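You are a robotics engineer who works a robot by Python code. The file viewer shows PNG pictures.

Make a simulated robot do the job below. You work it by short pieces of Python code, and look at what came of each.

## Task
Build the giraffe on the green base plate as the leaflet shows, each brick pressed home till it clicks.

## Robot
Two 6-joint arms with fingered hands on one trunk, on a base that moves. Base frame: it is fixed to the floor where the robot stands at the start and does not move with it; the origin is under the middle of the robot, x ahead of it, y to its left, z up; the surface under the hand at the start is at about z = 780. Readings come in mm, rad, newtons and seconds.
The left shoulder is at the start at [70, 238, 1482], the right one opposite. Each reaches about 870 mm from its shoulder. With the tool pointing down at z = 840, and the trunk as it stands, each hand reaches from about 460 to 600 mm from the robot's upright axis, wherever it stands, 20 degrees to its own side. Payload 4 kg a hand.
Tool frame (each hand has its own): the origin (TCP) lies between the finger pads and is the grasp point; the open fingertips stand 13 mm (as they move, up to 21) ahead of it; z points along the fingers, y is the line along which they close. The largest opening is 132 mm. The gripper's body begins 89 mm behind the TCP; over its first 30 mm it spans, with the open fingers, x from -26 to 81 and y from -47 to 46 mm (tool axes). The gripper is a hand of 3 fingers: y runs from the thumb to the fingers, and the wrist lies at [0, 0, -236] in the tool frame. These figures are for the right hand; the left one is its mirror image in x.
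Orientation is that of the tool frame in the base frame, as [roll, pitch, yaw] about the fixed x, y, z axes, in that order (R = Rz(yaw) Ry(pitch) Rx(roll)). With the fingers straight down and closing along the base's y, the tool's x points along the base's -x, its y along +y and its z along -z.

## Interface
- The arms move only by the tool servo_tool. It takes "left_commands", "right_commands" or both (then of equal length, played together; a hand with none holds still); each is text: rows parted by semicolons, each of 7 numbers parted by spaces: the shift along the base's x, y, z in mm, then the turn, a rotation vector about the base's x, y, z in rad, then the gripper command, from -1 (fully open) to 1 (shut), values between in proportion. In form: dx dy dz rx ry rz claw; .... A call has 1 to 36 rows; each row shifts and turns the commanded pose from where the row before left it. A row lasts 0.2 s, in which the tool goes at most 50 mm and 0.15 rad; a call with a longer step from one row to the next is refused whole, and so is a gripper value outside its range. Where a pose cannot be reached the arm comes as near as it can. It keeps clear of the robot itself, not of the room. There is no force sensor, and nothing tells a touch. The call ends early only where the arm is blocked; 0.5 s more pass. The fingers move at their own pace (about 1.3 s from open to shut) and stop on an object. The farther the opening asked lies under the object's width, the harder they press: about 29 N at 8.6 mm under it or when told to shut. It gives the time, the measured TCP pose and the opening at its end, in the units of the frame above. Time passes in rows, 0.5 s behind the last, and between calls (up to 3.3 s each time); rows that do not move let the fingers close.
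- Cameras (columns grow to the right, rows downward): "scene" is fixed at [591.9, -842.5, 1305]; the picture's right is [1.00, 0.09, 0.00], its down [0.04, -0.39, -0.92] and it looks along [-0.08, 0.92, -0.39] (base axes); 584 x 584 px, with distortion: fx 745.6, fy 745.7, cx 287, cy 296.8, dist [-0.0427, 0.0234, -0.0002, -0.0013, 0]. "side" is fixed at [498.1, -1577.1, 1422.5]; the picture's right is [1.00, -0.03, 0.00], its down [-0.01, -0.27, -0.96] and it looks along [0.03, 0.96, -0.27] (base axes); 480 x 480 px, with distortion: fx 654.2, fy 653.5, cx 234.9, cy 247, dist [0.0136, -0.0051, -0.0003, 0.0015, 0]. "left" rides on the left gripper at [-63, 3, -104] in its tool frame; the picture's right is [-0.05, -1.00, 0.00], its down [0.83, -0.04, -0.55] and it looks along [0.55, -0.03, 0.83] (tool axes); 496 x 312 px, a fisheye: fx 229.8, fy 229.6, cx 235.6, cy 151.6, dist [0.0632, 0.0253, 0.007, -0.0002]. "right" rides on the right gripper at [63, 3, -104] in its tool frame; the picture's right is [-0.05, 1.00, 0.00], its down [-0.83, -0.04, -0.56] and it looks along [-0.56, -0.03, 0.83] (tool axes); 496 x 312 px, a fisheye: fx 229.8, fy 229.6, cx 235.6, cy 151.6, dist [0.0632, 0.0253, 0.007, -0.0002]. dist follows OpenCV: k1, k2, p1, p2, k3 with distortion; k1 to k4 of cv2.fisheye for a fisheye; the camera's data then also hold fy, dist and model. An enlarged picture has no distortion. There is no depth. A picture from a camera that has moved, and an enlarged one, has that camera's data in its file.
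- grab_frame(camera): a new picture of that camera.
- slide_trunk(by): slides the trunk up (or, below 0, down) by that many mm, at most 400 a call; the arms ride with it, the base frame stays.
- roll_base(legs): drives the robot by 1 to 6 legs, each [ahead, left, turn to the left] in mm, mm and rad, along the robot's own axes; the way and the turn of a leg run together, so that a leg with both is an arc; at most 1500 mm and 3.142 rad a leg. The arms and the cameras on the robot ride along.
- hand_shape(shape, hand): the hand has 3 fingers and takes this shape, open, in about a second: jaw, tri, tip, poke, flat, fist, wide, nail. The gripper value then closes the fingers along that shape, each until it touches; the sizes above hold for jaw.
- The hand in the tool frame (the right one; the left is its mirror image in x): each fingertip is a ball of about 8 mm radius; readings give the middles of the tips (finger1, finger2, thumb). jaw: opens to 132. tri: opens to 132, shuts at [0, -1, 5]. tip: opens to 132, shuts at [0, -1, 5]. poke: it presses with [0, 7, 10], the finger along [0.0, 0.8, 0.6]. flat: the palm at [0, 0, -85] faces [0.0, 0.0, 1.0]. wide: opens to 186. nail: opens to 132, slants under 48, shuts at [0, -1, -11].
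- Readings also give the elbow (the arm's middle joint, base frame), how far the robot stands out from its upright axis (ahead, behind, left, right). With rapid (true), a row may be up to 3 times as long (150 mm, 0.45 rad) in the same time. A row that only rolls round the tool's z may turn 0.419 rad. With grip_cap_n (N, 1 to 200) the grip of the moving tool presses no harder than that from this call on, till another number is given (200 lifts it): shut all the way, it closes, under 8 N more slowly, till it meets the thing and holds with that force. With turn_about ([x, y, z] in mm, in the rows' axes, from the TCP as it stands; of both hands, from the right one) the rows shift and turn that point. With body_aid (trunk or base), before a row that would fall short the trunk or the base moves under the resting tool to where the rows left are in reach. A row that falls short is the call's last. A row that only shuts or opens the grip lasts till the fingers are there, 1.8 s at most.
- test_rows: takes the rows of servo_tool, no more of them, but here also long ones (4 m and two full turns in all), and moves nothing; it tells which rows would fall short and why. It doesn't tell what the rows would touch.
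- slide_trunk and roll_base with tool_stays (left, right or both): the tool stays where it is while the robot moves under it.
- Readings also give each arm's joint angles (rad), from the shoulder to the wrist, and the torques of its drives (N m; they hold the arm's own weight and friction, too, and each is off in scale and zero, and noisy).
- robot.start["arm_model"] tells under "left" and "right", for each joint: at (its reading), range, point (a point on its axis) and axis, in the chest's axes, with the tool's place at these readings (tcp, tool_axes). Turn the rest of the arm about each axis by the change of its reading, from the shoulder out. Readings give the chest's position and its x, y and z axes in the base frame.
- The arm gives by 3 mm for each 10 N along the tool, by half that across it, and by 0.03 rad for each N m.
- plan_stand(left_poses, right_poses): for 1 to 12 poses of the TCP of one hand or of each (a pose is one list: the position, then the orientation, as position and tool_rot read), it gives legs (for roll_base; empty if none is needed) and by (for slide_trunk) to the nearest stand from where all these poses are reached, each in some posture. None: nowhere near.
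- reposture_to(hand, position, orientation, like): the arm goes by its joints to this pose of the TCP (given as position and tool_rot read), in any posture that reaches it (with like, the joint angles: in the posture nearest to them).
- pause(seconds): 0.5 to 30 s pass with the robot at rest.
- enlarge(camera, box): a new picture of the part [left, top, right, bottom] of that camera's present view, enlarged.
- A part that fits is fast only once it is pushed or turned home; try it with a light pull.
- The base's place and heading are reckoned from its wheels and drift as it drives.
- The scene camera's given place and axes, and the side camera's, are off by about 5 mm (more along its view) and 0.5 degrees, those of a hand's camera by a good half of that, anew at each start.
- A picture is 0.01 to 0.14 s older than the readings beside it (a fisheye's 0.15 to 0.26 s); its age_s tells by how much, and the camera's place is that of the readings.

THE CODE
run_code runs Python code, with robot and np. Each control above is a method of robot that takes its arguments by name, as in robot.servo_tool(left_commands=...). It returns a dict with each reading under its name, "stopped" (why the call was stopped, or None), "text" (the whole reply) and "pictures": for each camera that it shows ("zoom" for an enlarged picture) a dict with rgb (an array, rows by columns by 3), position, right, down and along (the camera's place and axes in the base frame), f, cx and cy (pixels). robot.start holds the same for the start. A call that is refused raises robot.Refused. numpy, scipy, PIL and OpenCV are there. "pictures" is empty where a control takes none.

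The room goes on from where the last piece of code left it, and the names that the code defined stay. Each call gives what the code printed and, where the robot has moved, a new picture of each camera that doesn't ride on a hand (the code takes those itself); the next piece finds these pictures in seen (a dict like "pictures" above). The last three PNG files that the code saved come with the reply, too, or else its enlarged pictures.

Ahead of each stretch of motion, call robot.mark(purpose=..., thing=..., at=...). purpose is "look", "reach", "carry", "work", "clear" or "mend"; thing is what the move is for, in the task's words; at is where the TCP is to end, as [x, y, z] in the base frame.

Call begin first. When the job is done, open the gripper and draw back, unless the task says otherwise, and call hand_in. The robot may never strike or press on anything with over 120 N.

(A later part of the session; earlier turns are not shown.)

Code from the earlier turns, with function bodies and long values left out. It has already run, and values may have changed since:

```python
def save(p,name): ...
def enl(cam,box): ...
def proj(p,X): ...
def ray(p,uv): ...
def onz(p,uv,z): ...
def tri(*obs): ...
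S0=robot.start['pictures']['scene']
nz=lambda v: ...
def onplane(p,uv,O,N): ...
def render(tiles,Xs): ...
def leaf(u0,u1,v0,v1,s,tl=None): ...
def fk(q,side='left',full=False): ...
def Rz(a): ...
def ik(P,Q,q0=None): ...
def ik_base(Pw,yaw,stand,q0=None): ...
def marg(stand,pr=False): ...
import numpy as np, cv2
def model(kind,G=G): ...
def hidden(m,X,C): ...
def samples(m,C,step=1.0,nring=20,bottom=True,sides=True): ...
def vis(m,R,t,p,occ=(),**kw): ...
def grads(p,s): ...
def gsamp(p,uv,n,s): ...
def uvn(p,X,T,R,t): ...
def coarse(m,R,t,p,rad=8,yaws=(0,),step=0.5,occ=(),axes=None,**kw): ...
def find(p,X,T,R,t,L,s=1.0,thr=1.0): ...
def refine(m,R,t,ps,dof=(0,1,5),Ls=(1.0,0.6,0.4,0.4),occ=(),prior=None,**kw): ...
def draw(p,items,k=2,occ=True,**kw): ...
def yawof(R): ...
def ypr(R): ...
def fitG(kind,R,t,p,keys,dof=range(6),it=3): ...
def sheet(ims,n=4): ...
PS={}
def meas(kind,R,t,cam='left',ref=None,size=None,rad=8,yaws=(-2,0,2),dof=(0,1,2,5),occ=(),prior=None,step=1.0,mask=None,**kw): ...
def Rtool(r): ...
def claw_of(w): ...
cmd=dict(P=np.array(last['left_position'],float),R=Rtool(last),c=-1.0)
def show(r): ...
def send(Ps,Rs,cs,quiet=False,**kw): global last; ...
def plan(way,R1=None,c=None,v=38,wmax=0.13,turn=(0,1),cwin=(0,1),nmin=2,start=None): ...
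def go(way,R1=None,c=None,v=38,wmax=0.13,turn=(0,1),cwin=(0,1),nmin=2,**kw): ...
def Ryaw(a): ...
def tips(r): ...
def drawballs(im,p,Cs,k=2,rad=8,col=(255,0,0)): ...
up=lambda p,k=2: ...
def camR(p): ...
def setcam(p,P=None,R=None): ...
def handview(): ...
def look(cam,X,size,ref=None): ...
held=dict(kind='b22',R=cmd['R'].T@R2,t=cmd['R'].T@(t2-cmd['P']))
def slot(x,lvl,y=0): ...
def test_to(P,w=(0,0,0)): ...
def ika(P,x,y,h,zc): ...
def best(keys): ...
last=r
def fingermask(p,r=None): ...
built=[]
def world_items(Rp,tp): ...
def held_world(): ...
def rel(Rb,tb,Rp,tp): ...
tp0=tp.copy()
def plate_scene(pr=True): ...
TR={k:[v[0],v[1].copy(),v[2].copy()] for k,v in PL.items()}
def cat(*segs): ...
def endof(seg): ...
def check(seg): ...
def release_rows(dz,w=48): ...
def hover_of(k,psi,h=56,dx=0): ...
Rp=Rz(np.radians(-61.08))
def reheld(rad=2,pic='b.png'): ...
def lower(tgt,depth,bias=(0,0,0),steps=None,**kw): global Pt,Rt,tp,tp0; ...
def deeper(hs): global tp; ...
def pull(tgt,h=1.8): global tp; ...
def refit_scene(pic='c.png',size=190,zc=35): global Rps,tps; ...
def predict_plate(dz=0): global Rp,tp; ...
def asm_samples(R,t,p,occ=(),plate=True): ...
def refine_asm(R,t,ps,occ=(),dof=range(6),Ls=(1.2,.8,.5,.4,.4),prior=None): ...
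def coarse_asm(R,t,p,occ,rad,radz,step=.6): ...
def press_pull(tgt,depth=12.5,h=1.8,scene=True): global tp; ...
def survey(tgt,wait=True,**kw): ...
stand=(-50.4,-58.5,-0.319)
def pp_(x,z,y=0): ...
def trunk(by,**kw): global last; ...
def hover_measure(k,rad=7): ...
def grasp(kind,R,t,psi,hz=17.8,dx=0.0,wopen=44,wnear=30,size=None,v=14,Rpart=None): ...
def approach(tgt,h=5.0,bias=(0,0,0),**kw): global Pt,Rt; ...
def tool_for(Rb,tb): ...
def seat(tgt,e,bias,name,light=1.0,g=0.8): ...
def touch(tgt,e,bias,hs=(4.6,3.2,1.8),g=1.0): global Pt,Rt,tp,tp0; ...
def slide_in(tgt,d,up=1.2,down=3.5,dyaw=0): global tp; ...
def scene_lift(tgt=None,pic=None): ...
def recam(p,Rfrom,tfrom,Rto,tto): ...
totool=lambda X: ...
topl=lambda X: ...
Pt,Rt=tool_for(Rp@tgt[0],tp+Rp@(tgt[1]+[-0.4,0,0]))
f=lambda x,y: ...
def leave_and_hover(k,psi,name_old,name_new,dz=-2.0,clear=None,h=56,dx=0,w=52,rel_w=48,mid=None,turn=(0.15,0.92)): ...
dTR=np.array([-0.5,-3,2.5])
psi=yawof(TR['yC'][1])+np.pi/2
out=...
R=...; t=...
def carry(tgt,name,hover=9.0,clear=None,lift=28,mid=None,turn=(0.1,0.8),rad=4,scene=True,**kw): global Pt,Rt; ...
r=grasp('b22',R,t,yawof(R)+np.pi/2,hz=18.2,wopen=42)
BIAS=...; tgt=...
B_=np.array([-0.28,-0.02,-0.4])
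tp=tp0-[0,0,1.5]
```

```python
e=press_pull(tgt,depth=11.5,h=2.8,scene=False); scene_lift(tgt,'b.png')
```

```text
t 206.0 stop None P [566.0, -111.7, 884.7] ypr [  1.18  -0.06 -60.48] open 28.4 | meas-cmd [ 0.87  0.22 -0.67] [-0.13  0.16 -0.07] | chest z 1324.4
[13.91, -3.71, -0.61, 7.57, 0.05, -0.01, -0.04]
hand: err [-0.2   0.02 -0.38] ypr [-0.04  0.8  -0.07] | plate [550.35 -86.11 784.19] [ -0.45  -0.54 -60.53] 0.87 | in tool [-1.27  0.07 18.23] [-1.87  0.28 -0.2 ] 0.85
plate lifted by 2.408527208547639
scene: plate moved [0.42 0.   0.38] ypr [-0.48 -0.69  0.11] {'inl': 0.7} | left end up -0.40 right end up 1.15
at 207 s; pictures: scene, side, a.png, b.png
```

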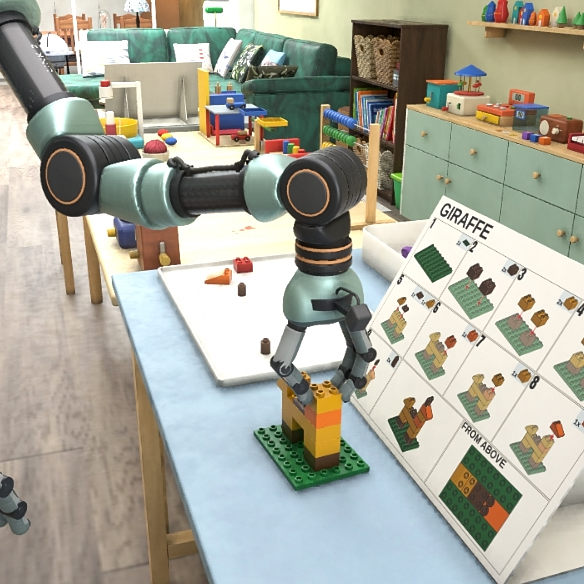

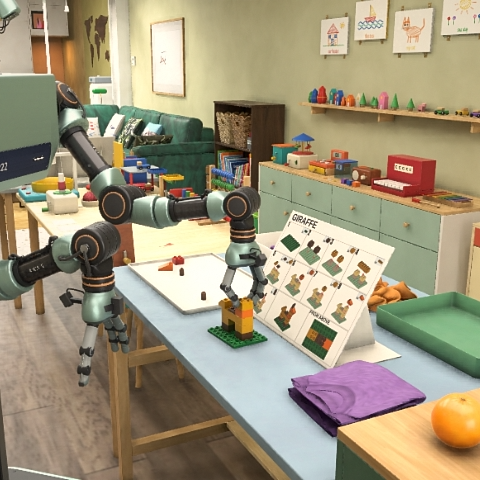

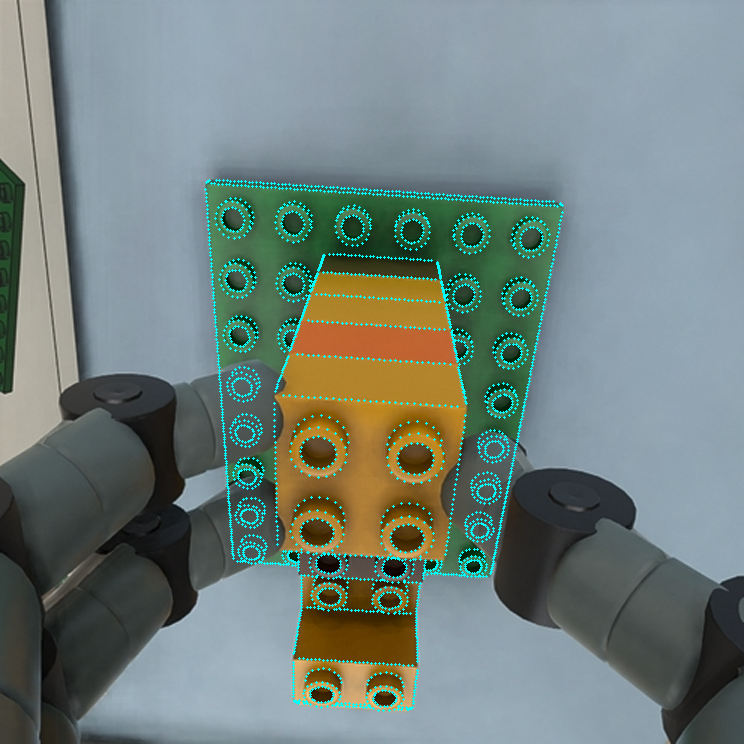

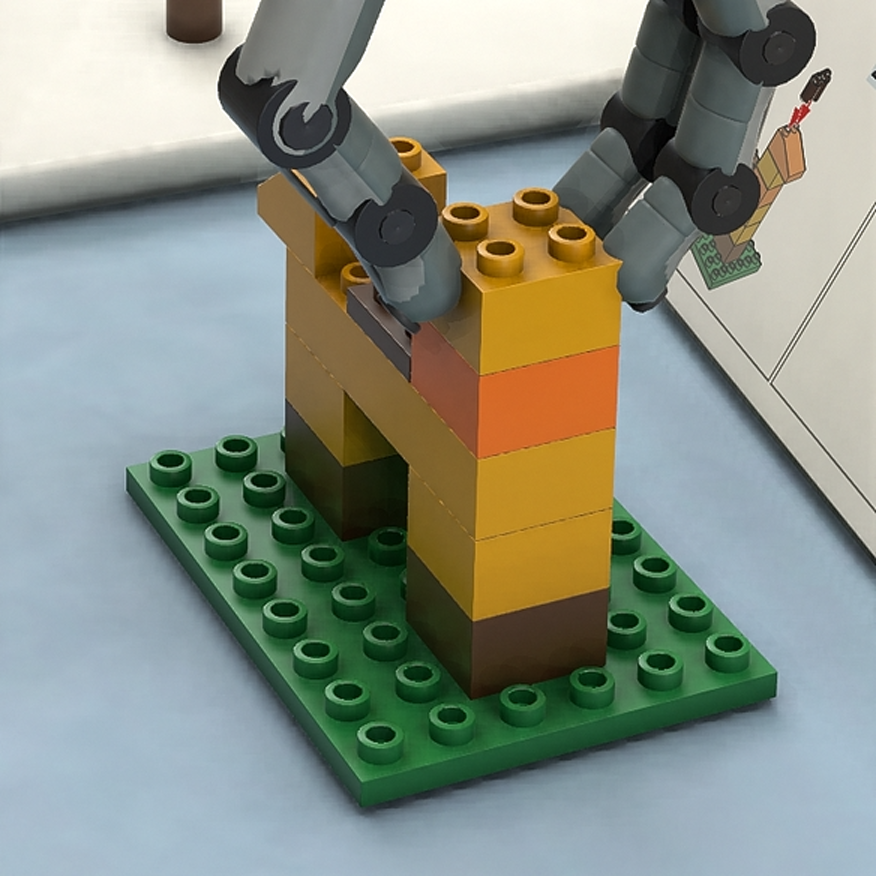

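```python
built.append(('b22',np.eye(3),slot(32,4)))
robot.mark(purpose='clear',thing='third yellow 2x2 brick',at=list(cmd['P']+[0,0,100])); send(*release_rows(-1.8)); trunk(104)
dTR=np.array([0.5,-3.5,2.3]); psi=yawof(TR['os'][1]); hv=hover_of('os',psi,54,dx=-8)+dTR; P0=cmd['P']
s=plan([np.array([505,60,950.]),np.array([420,290,885.]),hv+[14,-32,12],hv],Ryaw(psi),claw_of(48),turn=(0.03,0.92),v=44,wmax=0.145)
print([int(ika(p,*stand,last['chest position'][2])[0]) for p in s[0]])
if check(s):
    robot.mark(purpose='reach',thing='orange slope (head)',at=list(hv-[0,0,36])); r=send(*s); print(r['left_joint angles']); R,t=hover_measure('os'); refit_scene(zc=55,size=220); save(up(handview()),'b.png')
```

```text
t 207.8 stop None P [565.3, -112.3, 883.2] ypr [  1.18  -0.06 -60.48] open 47.8 | meas-cmd [ 0.17 -0.38 -0.37] [-0.13  0.16 -0.07] | chest z 1324.5
t 209.6 stop None P [565.4, -112.3, 986.6] ypr [  1.18  -0.06 -60.48] open 48.1 | meas-cmd [ 0.27 -0.38 -0.97] [-0.13  0.16 -0.07] | chest z 1429.6
[17, 23, 31, 41, 52, 48, 47, 50, 59, 75, 82, 67, 54, 43, 35, 27, 22, 18, 17, 17, 18, 19]
t 215.1 stop None P [348.9, 447.5, 843.5] ypr [   0.09    0.17 -178.74] open 48.2 | meas-cmd [ 1.31 -2.09  0.2 ] [-0.09 -0.17  0.  ] | chest z 1429.5
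[-0.66, 1.11, 0.0, 1.37, 1.271, -0.831, -1.473]
os [335.5  452.02 787.55] [-3.59 -0.89  0.55] [   0.      0.   -179.03] {'n': 298, 'inl': 0.94, 'med': 0.21, 'sd': array([0.02, 0.01, 0.05, 0.03])}
scene plate [550.12 -79.63 774.7 ] [ -0.51  -0.12 -60.89] 0.89
    b22 [-32.     0.     6.25] dx,dz [-0.01  0.49] 0.91
    b22 [32.    0.    6.25] dx,dz [0.05 0.41] 0.91
    b22 [-32.     0.    25.45] dx,dz [-0.    0.42] 0.92
    b22 [32.    0.   25.45] dx,dz [0.06 0.28] 0.88
    b26 [ 0.    0.   44.65] dx,dz [0.07 0.18] 0.84
    s22 [-48.     0.    63.85] dx,dz [-0.03  0.46] 0.85
    p22 [ 0.    0.   63.85] dx,dz [0.23 0.36] 0.88
    b22 [32.    0.   63.85] dx,dz [0.21 0.66] 0.85
    b22 [32.    0.   83.05] dx,dz [0.2  0.24] 0.85
at 216 s; pictures: scene, side, a.png, c.png, b.png
```

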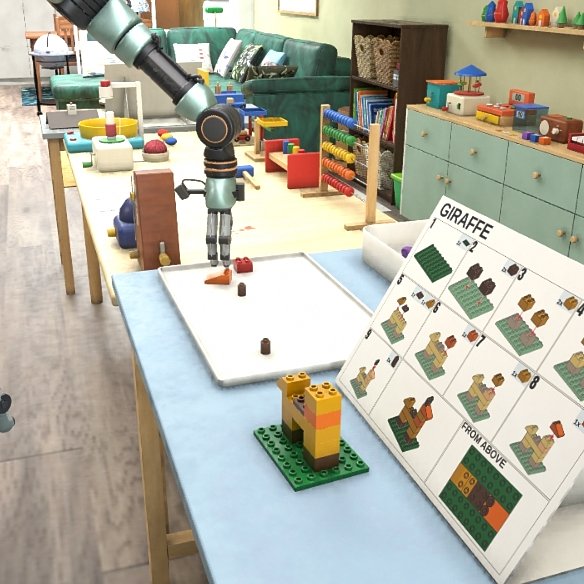

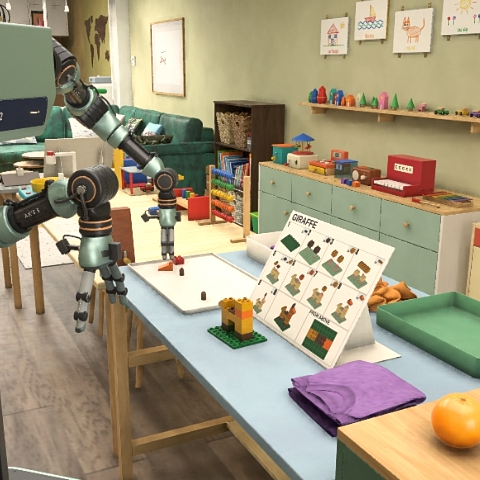

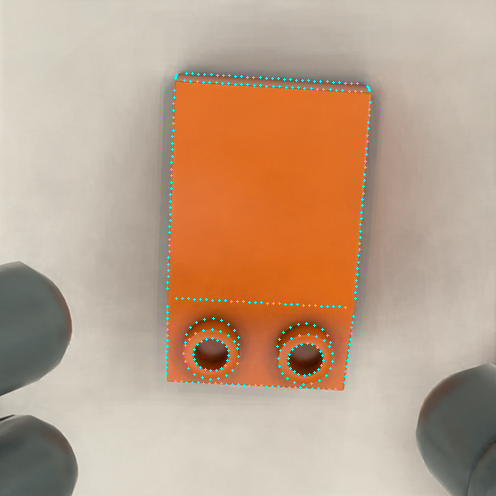

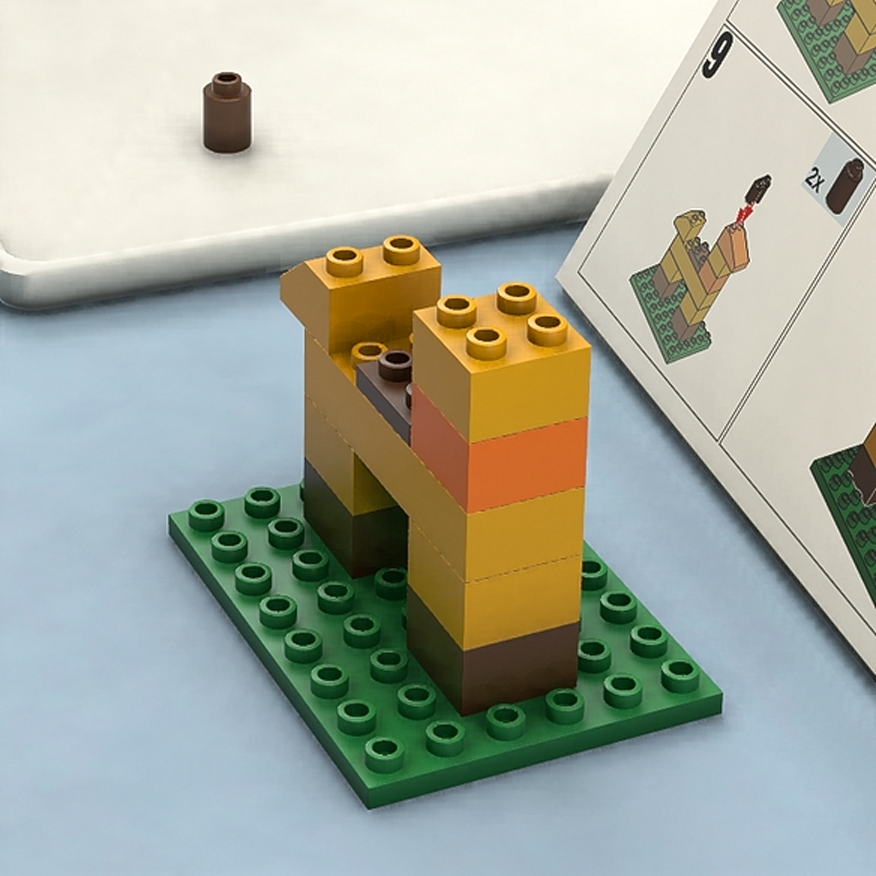

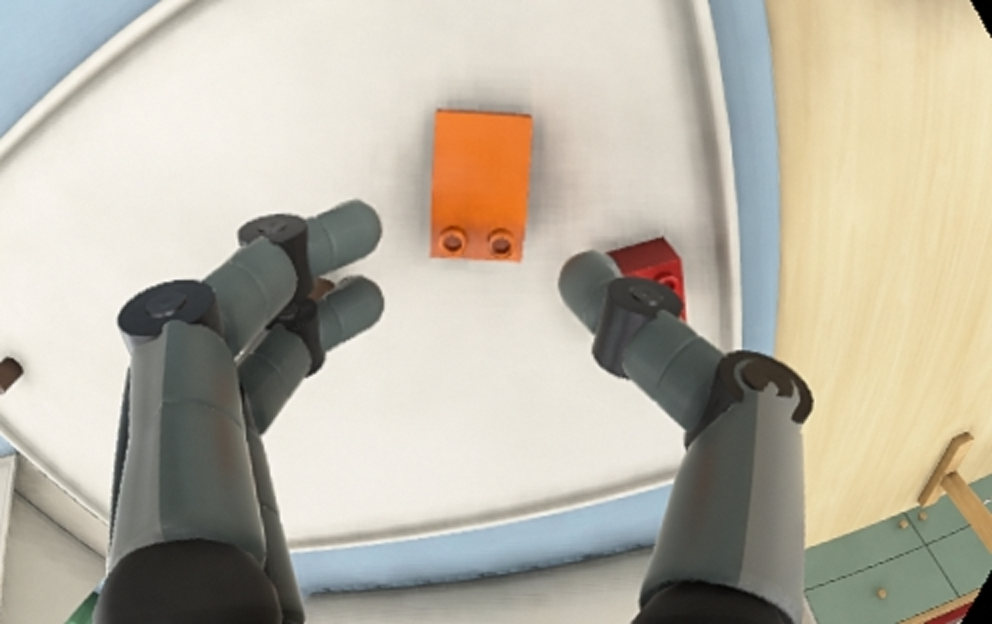

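```python
r=grasp('s23',R,t,yawof(R),hz=17.2,dx=-8,wopen=42)
if abs(held['t'][2]-17)<2.2 and 27<r['left_opening']<32:
    predict_plate(-0.7); tgt=(np.eye(3),slot(40,5)); BIAS=np.array([-0.15,0,0]); e=carry(tgt,'orange slope (head)',mid=[(385,360,862),(470,170,905),(515,50,924)],clear=930,turn=(0.08,0.78))
```

```text
t 217.9 stop None P [342.6, 451.4, 804.2] ypr [   0.03   -0.29 -179.03] open 29.3 | meas-cmd [-0.81 -0.15 -0.55] [-0.04  0.29 -0.  ] | chest z 1429.4
[[-11.9, 22.2, 4.9], [11.8, 21.6, 4.4], [0.0, -21.1, 3.1]]
in tool [-5.95 -0.49 17.03] [-0.4   0.55  0.5 ] {'n': 273, 'inl': 0.93, 'med': 0.24, 'sd': array([0.03, 0.05, 0.04, 0.18, 0.11, 0.08])}
[35, 28, 23, 20, 19, 20, 24, 27, 32, 39, 47, 57, 69, 83, 97, 86, 79, 75, 76, 79, 69, 56, 46, 38, 33, 30, 26, 20]
t 224.6 stop None P [568.4, -115.0, 911.0] ypr [  0.38  -0.11 -61.23] open 29.0 | meas-cmd [ 0.84 -0.53  0.32] [-0.02  0.01 -0.02] | chest z 1429.5
[13.8, -2.33, -0.43, 7.29, 0.11, 0.05, -0.09] [[-11.9, 22.2, 4.9], [11.8, 21.6, 4.4], [0.0, -21.1, 3.1]]
hand: err [ 0.26  1.09 10.84] ypr [-1.05  0.9  -0.19] | plate [548.99 -85.04 781.58] [ -0.32   0.14 -60.59] 0.83 | in tool [-5.76 -0.06 16.11] [-1.77  1.14  0.41] 0.81
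scene: err [ 0.38  1.29 11.6 ] ypr [-0.84  1.66  0.7 ] 0.82 | plate [550.15 -79.4  774.7 ] [ -0.51  -0.12 -60.86] 0.74
at 225 s; pictures: scene, side, b.png, a.png
```

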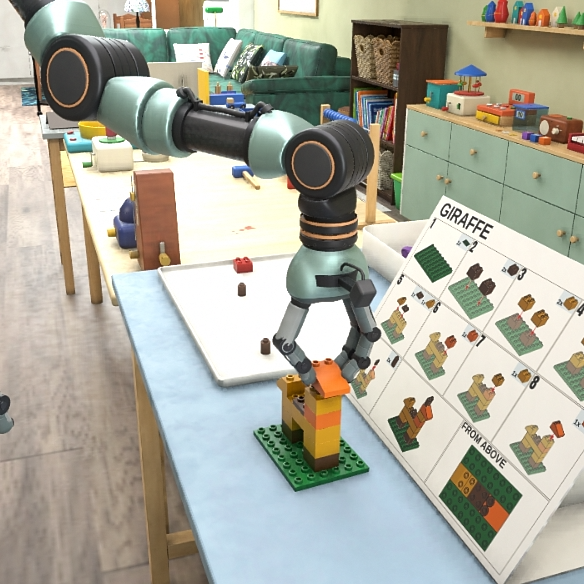

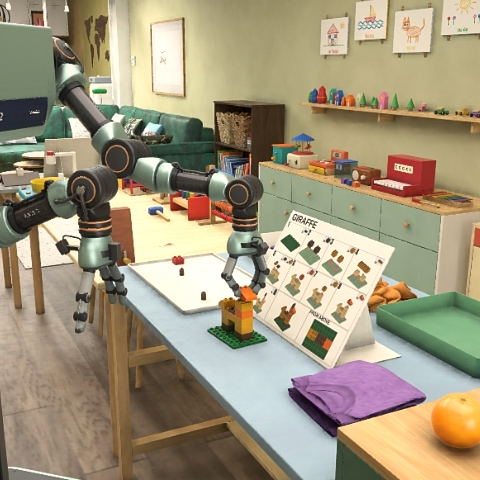

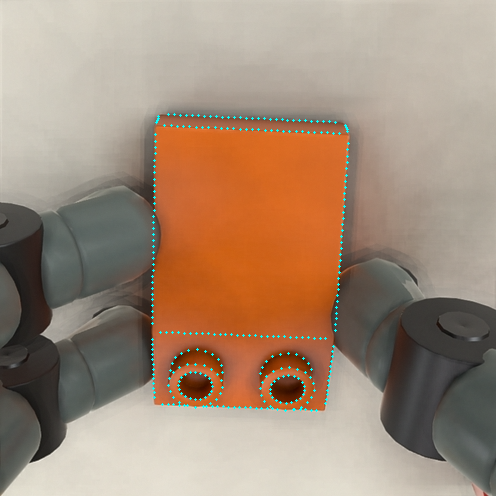

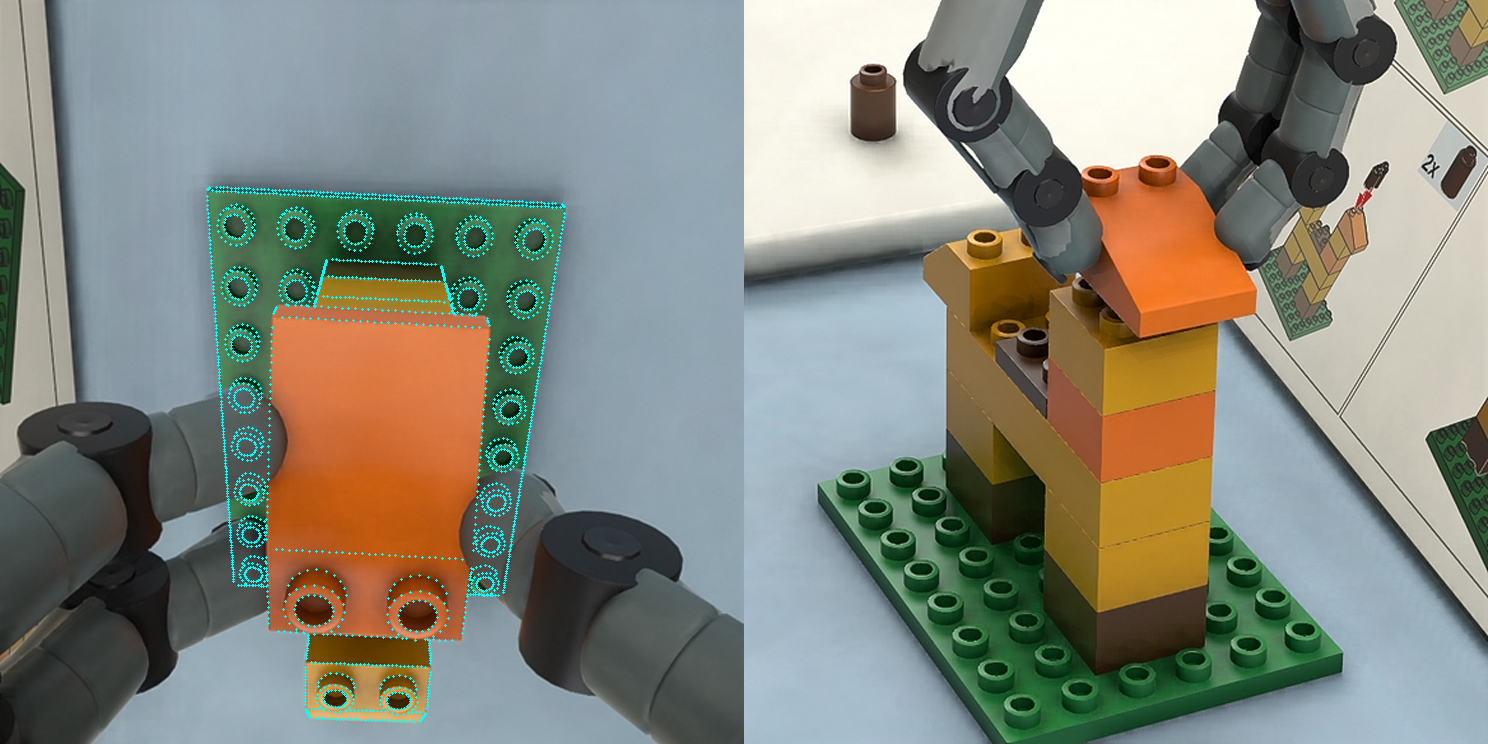

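```python
robot.mark(purpose='work',thing='press orange slope (head) home',at=list(Pt))
B_=np.array([-0.2,-0.02,-0.5])
e=approach(tgt,5.2,B_+[0.05,0.15,0],pic=False)
if np.abs((e[0]-B_)[:2]).max()<1.4: e=touch(tgt,e,B_,hs=(4.9,4.2,2.8,1.3),g=0.8)
```

```text
t 225.9 stop None P [566.6, -114.1, 906.0] ypr [  1.52  -0.52 -60.77] open 29.0 | meas-cmd [0.49 0.54 1.51] [ 0.05 -0.05  0.17] | chest z 1429.5
hand: err [-0.76 -0.57  4.69] ypr [-0.24  0.35  0.41] | plate [550.38 -85.17 781.47] [ -0.15   0.03 -60.84] 0.82 | in tool [-5.76 -0.08 16.16] [-1.84  0.94  0.48] 0.81
scene: err [-0.74 -0.56  5.59] ypr [-0.06  0.03  0.54] 0.79 | plate [550.15 -79.42 774.7 ] [ -0.51  -0.12 -60.86] 0.75
t 227.4 stop None P [567.6, -115.7, 902.6] ypr [  1.52  -0.52 -60.65] open 29.0 | meas-cmd [ 0.89 -0.89  2.  ] [ 0.05 -0.05  0.28] | chest z 1429.0
[12.58, -2.28, -0.43, 5.26, 0.09, 0.13, 0.02]
hand: err [0.16 0.09 2.83] ypr [-0.02  1.1  -0.02] | plate [549.53 -84.95 779.79] [ -0.19   0.07 -60.59] 0.84 | in tool [-5.69 -0.24 15.84] [-1.66  1.72  0.27] 0.85
scene: err [0.22 0.18 3.49] ypr [ 0.09 -0.19 -0.07] 0.89 | plate [549.51 -79.25 774.7 ] [ -0.51  -0.12 -60.61] 0.75
give [ 0.85 -0.22  1.68]
at 228 s; pictures: scene, side, a.png
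```

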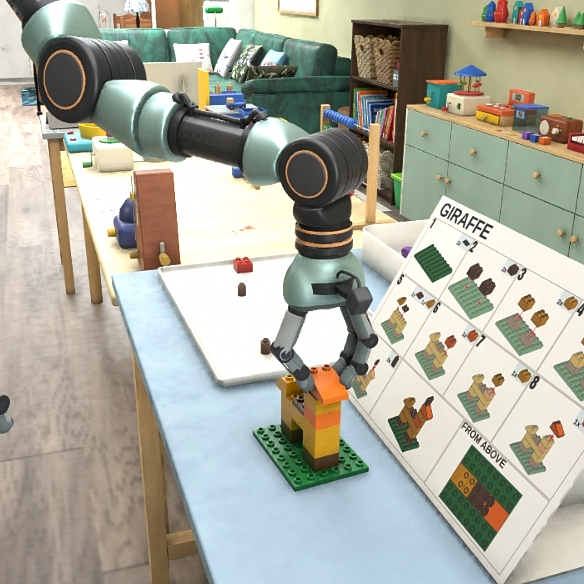

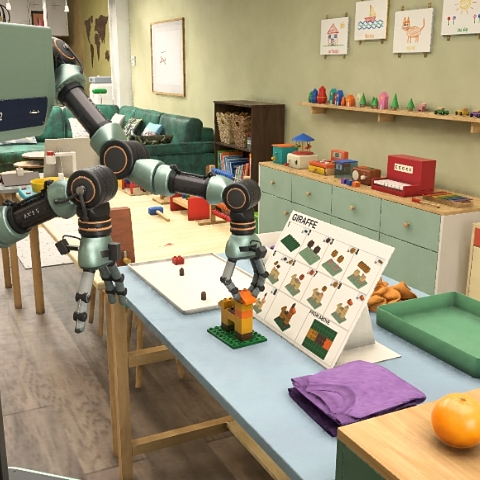

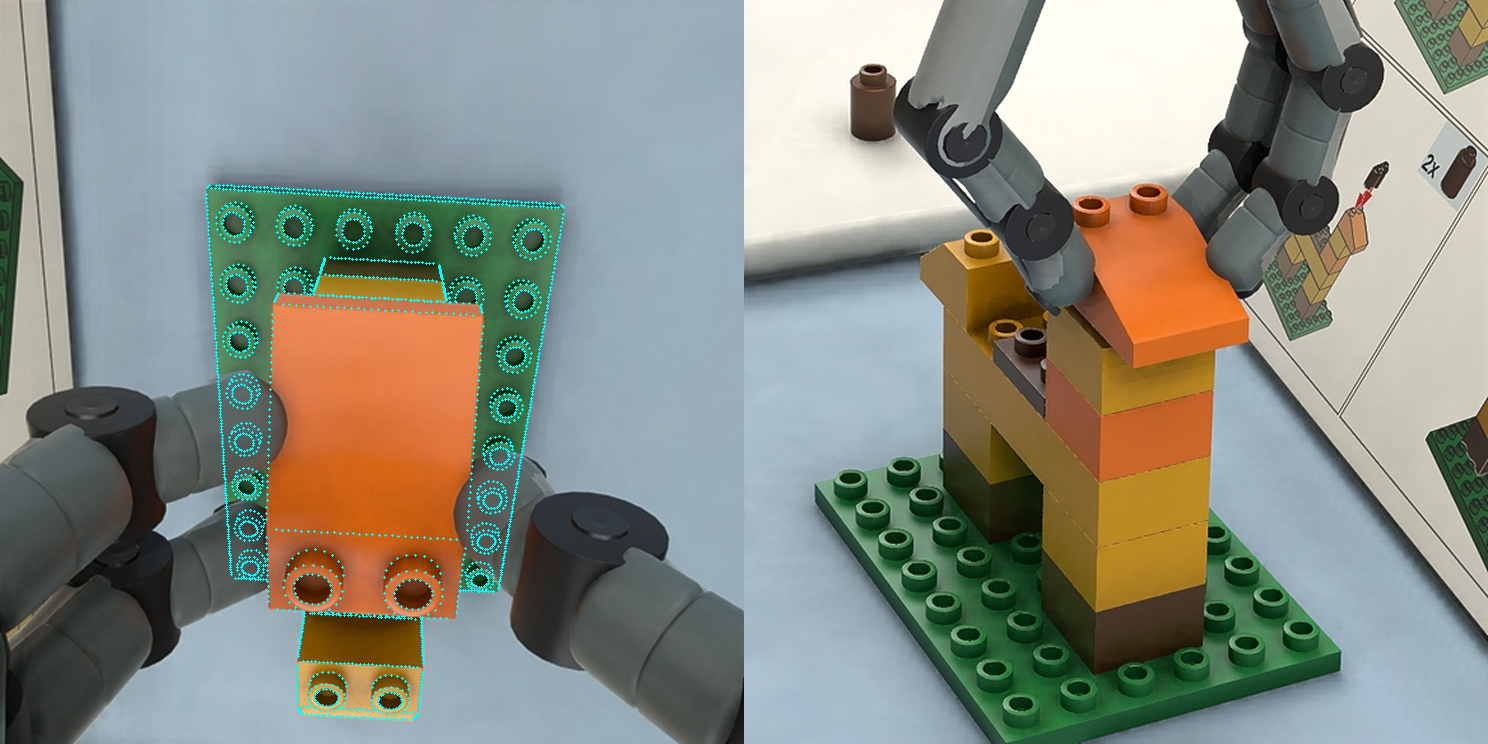

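```python
print(check(([np.r_[cmd['P'][:2],Pt[2]-12]],[cmd['R']],[1])))
e=press_pull(tgt,depth=12,h=2.6,scene=False); scene_lift(tgt,'b.png')
```

```text
True
t 230.6 stop None P [567.2, -115.9, 902.9] ypr [  1.47  -0.52 -60.71] open 30.3 | meas-cmd [ 0.49 -1.09  1.  ] [0.02 0.   0.22] | chest z 1429.2
[14.87, -2.49, -0.45, 7.3, 0.06, -0.03, -0.09]
hand: err [ 0.12  0.08 -0.51] ypr [-0.1   0.24 -0.03] | plate [550.23 -87.94 783.73] [ -0.65  -1.34 -60.6 ] 0.82 | in tool [-6.07 -0.29 15.58] [-2.21 -0.56  0.31] 0.79
plate lifted by 2.2543027242012386
scene: plate moved [ 0.53  0.   -0.6 ] ypr [-0.67 -1.4   0.18] {'inl': 0.59} | left end up -2.16 right end up 0.96
at 231 s; pictures: scene, side, a.png, b.png
```

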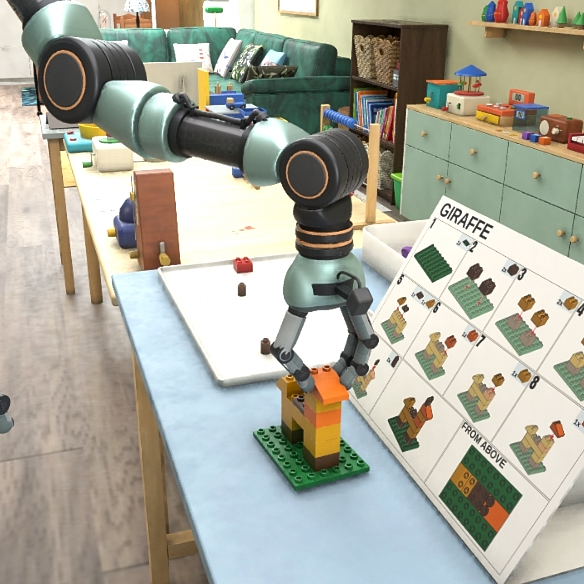

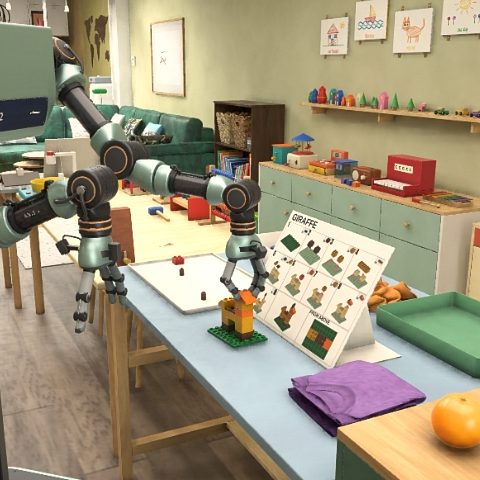

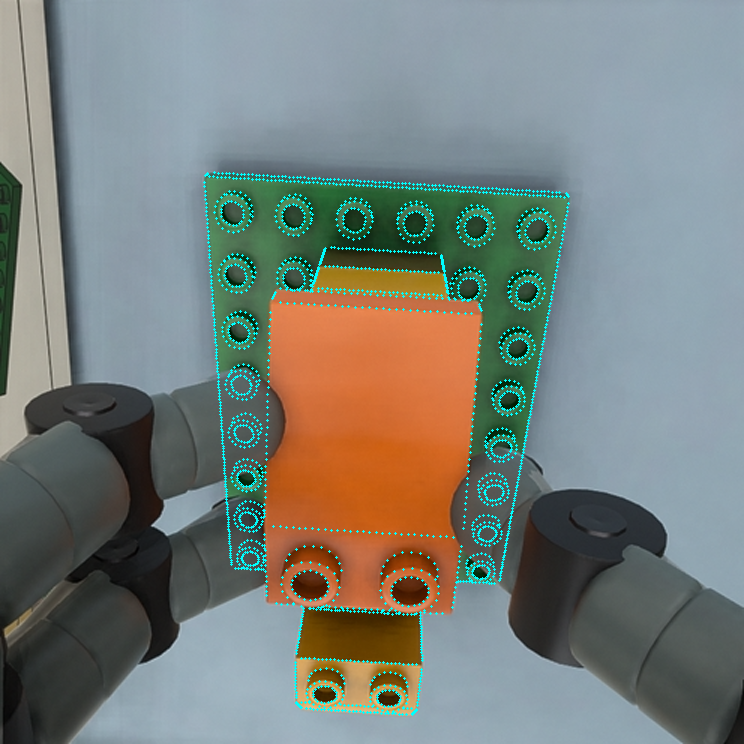

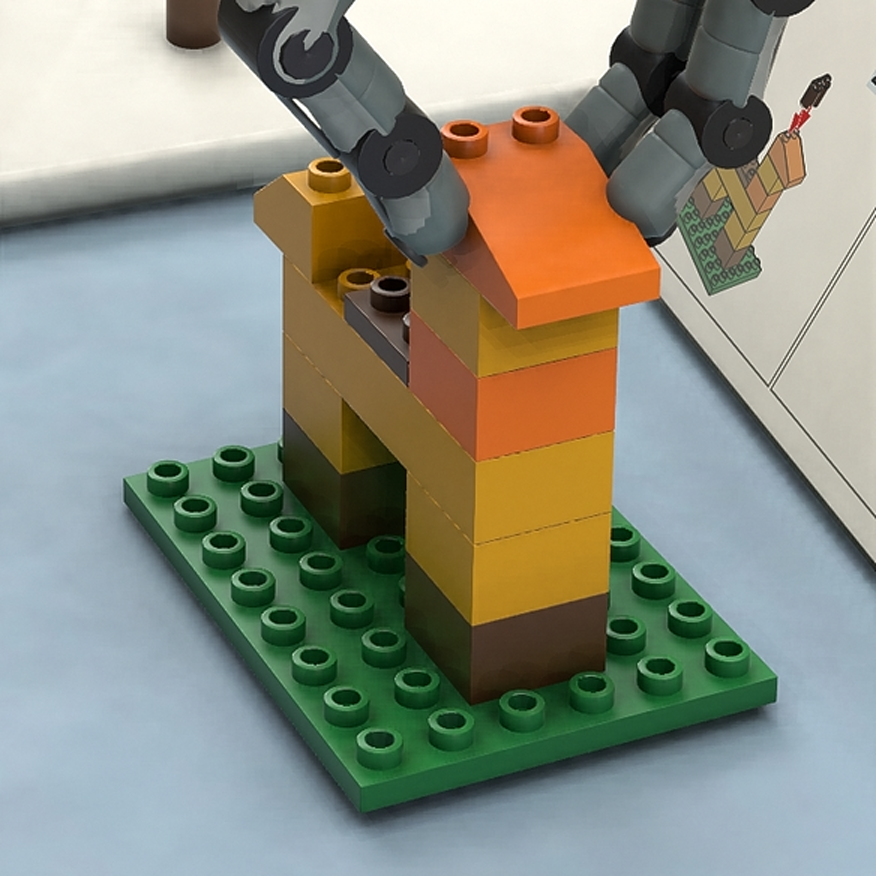

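```python
built.append(('s23',np.eye(3),slot(40,5)))
dTR=np.array([0.0,-3.5,1.0]); psi=np.radians(-60.6)
out=leave_and_hover('h1',psi,'orange slope (head)','first round horn',dz=-2.4,w=34,h=54,mid=[(490,70,925),(420,290,874)],clear=938)
if out: R,t=out; refit_scene(zc=60,size=220); save(up(handview()),'b.png')
```

```text
[22, 26, 27, 34, 47, 61, 67, 67, 73, 88, 80, 65, 54, 45, 40, 37, 35, 35, 35]
t 232.6 stop None P [567.7, -114.9, 899.9] ypr [  1.47  -0.52 -60.71] open 48.1 | meas-cmd [ 0.99 -0.09  0.4 ] [0.02 0.   0.22] | chest z 1429.3
t 237.5 stop None P [391.9, 388.7, 842.4] ypr [ -0.32  -0.11 -60.77] open 35.7 | meas-cmd [-0.3 -0.2  0.4] [-0.26  0.22 -0.17] | chest z 1429.2
[-0.422, 0.953, 0.0, 1.407, 1.026, -1.061, 0.675]
h1 [393.17 387.98 787.76] [ 0.97 -4.42  0.76] [0. 0. 0.] {'n': 144, 'inl': 0.65, 'med': 0.39, 'sd': array([0.03, 0.05, 0.14])}
scene plate [549.6  -80.49 774.7 ] [ -0.51  -0.12 -60.51] 0.89
    b22 [-32.     0.     6.25] dx,dz [0.  0.5] 0.92
    b22 [32.    0.    6.25] dx,dz [0.06 0.4 ] 0.92
    b22 [-32.     0.    25.45] dx,dz [0.03 0.42] 0.93
    b22 [32.    0.   25.45] dx,dz [0.09 0.34] 0.85
    b26 [ 0.    0.   44.65] dx,dz [0.09 0.16] 0.86
    s22 [-48.     0.    63.85] dx,dz [0.03 0.51] 0.85
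    p22 [ 0.    0.   63.85] dx,dz [0.26 0.38] 0.86
    b22 [32.    0.   63.85] dx,dz [0.26 0.6 ] 0.82
    b22 [32.    0.   83.05] dx,dz [0.13 0.62] 0.97
    s23 [ 40.     0.   102.25] dx,dz [0.29 0.47] 0.83
at 238 s; pictures: scene, side, a.png, c.png, b.png
```

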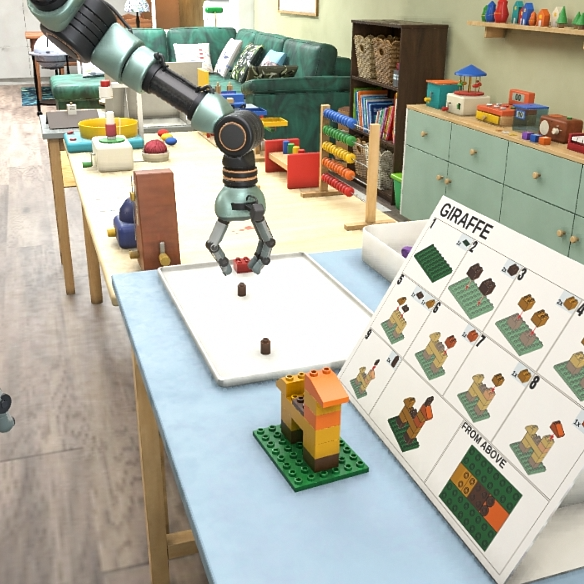

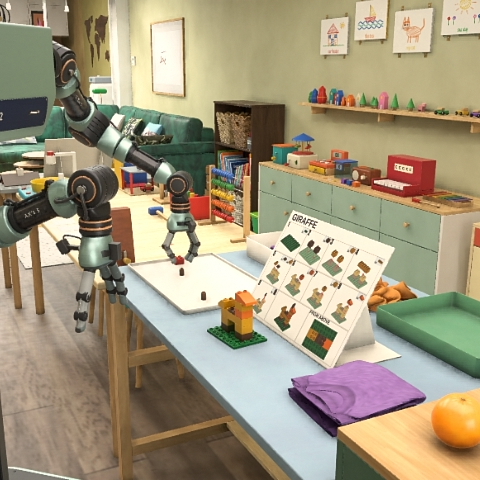

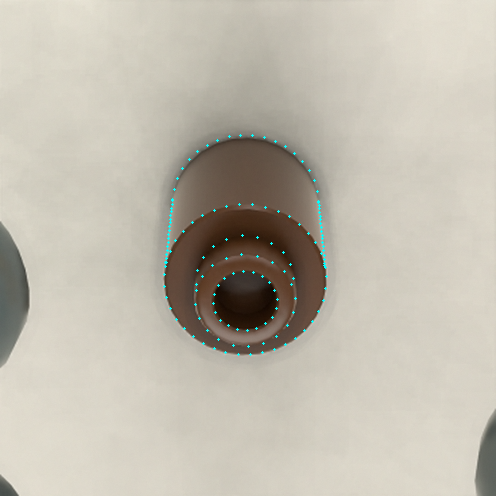

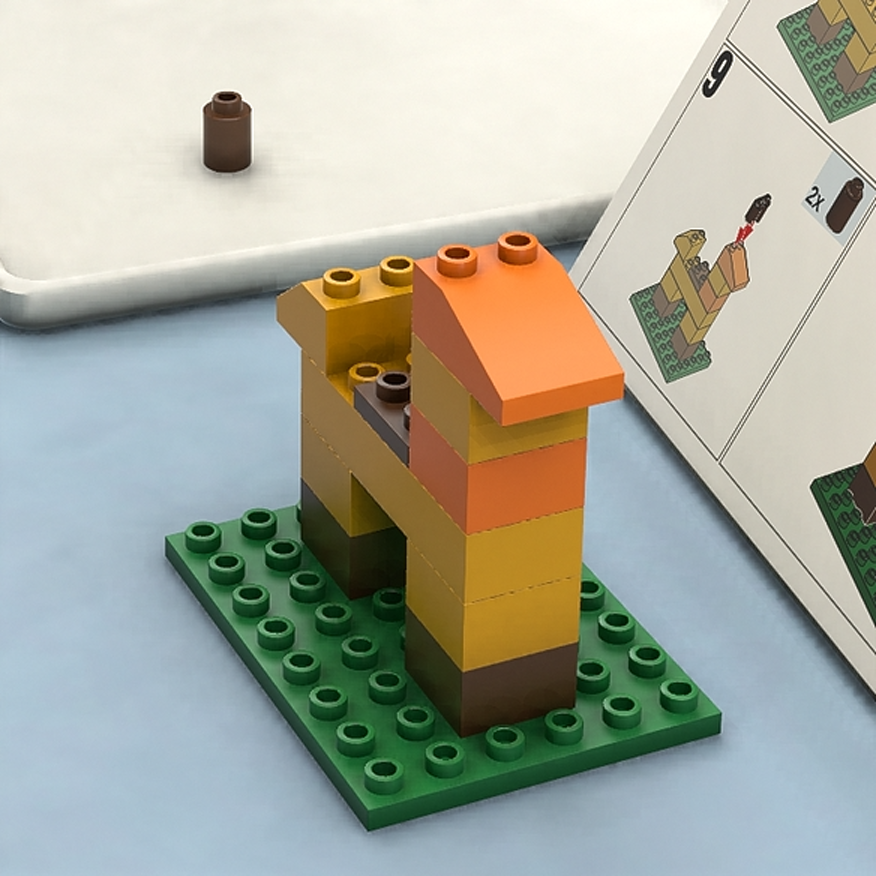

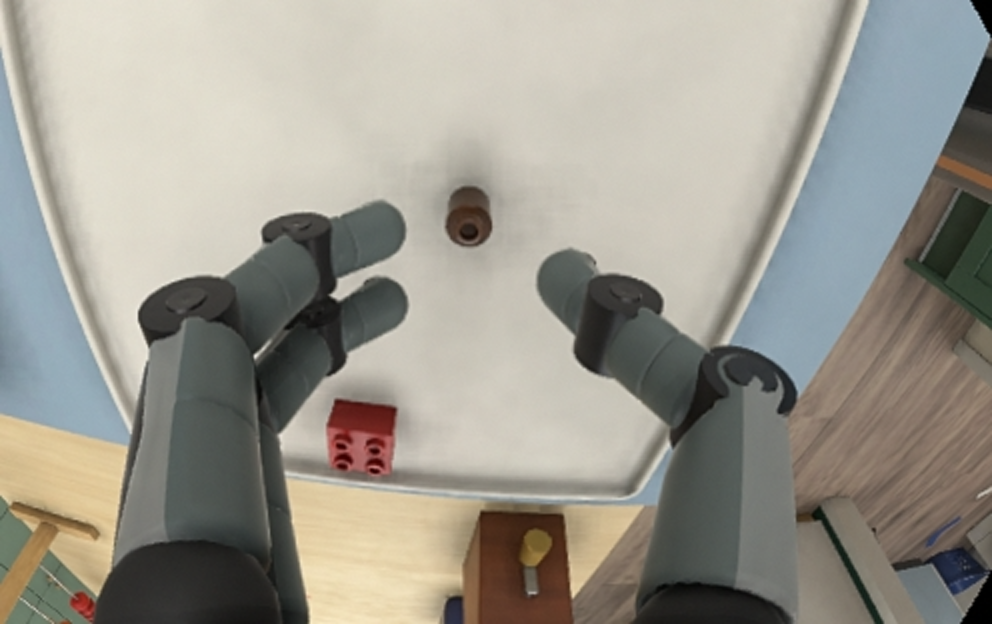

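```python
mr=model('r11')
def down_to_horn(t,psi,hz=17.9):
    g=t+[0,0,hz]-Ryaw(psi)@[0.0,2.2,0]
    r=go([g+[0,0,16],g],Ryaw(psi),claw_of(23),v=13); robot.pause(seconds=0.5); print(r['left_fingertips'])
    H=handview(); R2,t2,p,i=meas('r11',np.eye(3),t,ref=H,rad=3,step=.5,size=55); print('in tool',totool(t2),i)
    save(drawballs(draw(p,[(mr,R2,t2)]),p,cmd['P']+np.array(r['left_fingertips'])@cmd['R'].T),'a.png'); return t2
t2=down_to_horn(t,psi)
```

```text
t 239.2 stop None P [391.9, 385.9, 804.8] ypr [ -0.38  -0.11 -60.71] open 20.8 | meas-cmd [ 0.65 -1.   -0.86] [-0.29  0.27 -0.11] | chest z 1429.3
[[-12.0, 14.8, 4.3], [11.7, 15.7, 3.5], [0.2, -14.2, 1.5]]
in tool [ 1.17  2.12 19.02] {'n': 140, 'inl': 0.55, 'med': 0.6, 'sd': array([0.04, 0.07, 0.13])}
at 240 s; pictures: scene, side, a.png
```

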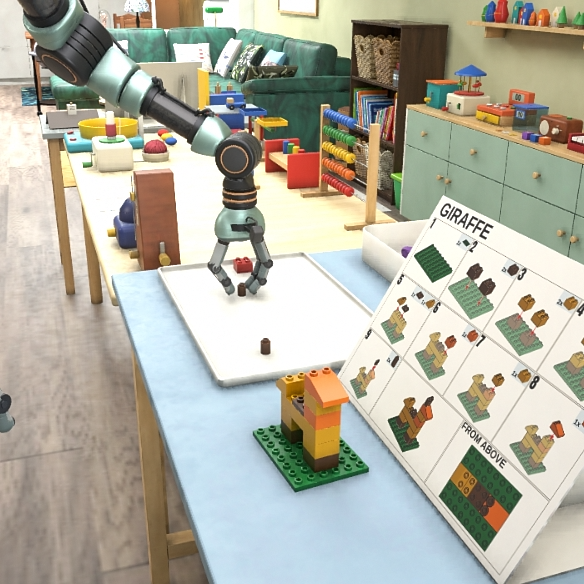

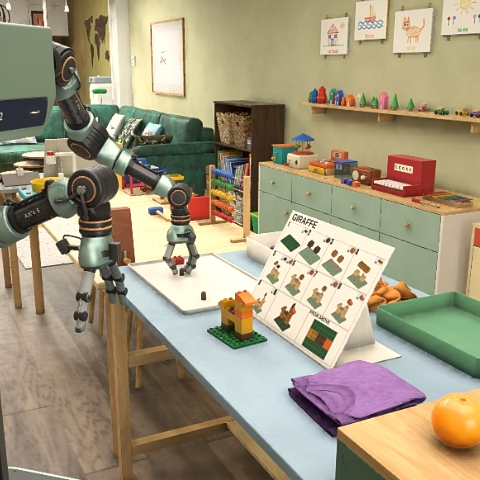

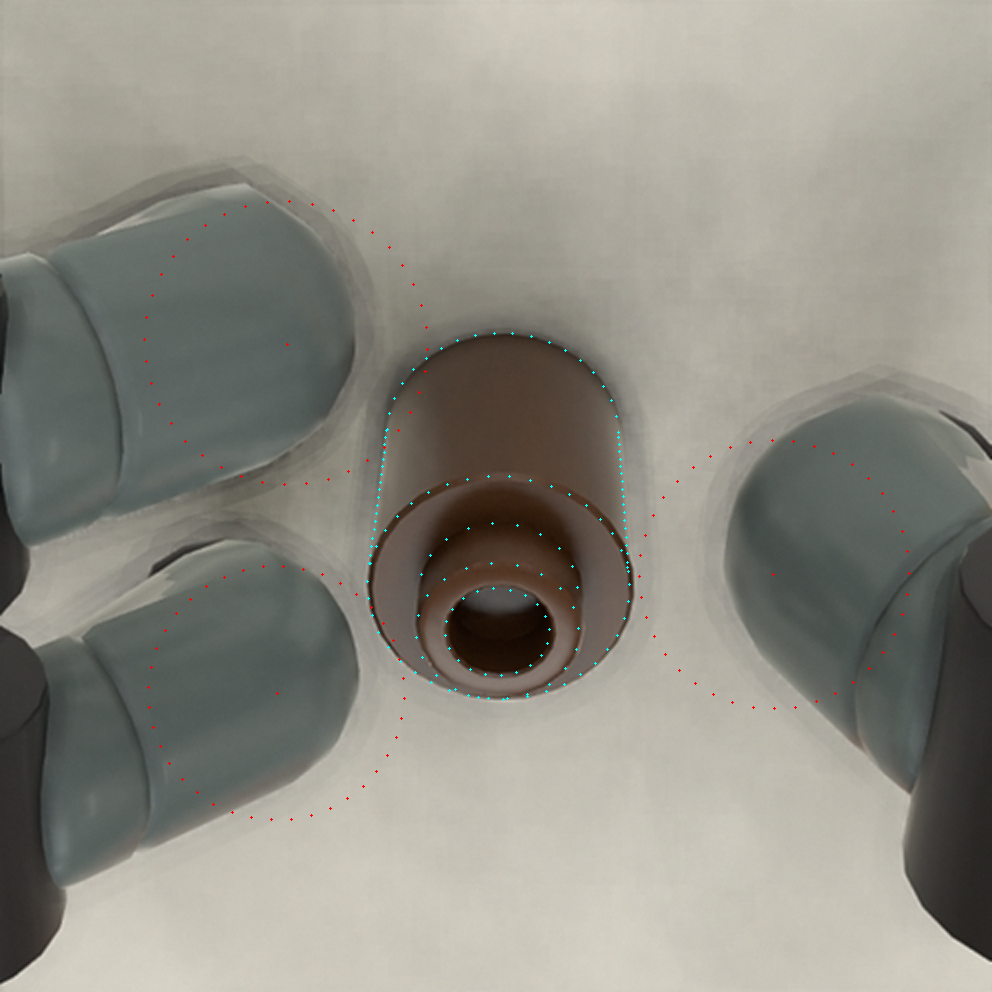

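```python
def horn_fit(R,t,H=None,size=42,pic=None,rad=2):
    H=H or handview(); R2,t2,p,i=meas('r11',R,t,ref=H,rad=rad,step=.4,size=size,dof=range(5))
    if pic: save(draw(p,[(mr,R2,t2)]),pic)
    return R2,t2,p,i
R2,t2b,p,i=horn_fit(np.eye(3),t2); print('standing, free tilt',totool(t2b),ypr(Rz(-psi)@R2@Rz(psi)),i)
print(fitG('r11',np.eye(3),t2,p,['H','hs','ro','ri'],dof=(0,1,2))[1:])
g=cmd['P']+cmd['R']@[0.8,0,0.8]
r=send([g,g,g],[cmd['R']]*3,[claw_of(17),1,1],grip_cap_n=6); print(r['left_fingertips']); robot.pause(seconds=0.5)
R2,t2,p,i=horn_fit(np.eye(3),t2,pic='a.png'); print('gripped',totool(t2),ypr(Rz(-psi)@R2@Rz(psi)),i)
save(up(look('scene',PS['h1'][2]+[0,0,15],100,S0)),'b.png')
```

```text
standing, free tilt [ 0.7   2.08 17.91] [0.22 1.   0.  ] {'n': 144, 'inl': 0.62, 'med': 0.46, 'sd': array([0.03, 0.06, 0.12, 0.07, 0.06])}
(array([392.47, 389.  , 786.49]), {'H': np.float64(19.34), 'hs': np.float64(4.27), 'ro': np.float64(4.73), 'ri': np.float64(3.02)}, np.float64(0.6159041796545803))
t 241.6 stop None P [391.3, 386.0, 806.0] ypr [ -0.32  -0.06 -60.82] open 6.7 | meas-cmd [ 0.44 -1.6   1.14] [-0.21  0.25 -0.22] | chest z 1429.3
[[-12.3, 9.2, 5.2], [11.6, 11.4, 5.1], [-0.1, -12.0, 3.9]]
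gripped [-0.37  2.5  17.59] [-0.79  1.07 -0.01] {'n': 121, 'inl': 0.59, 'med': 0.58, 'sd': array([0.07, 0.07, 0.15, 0.08, 0.1 ])}
at 242 s; pictures: scene, side, a.png, b.png
```

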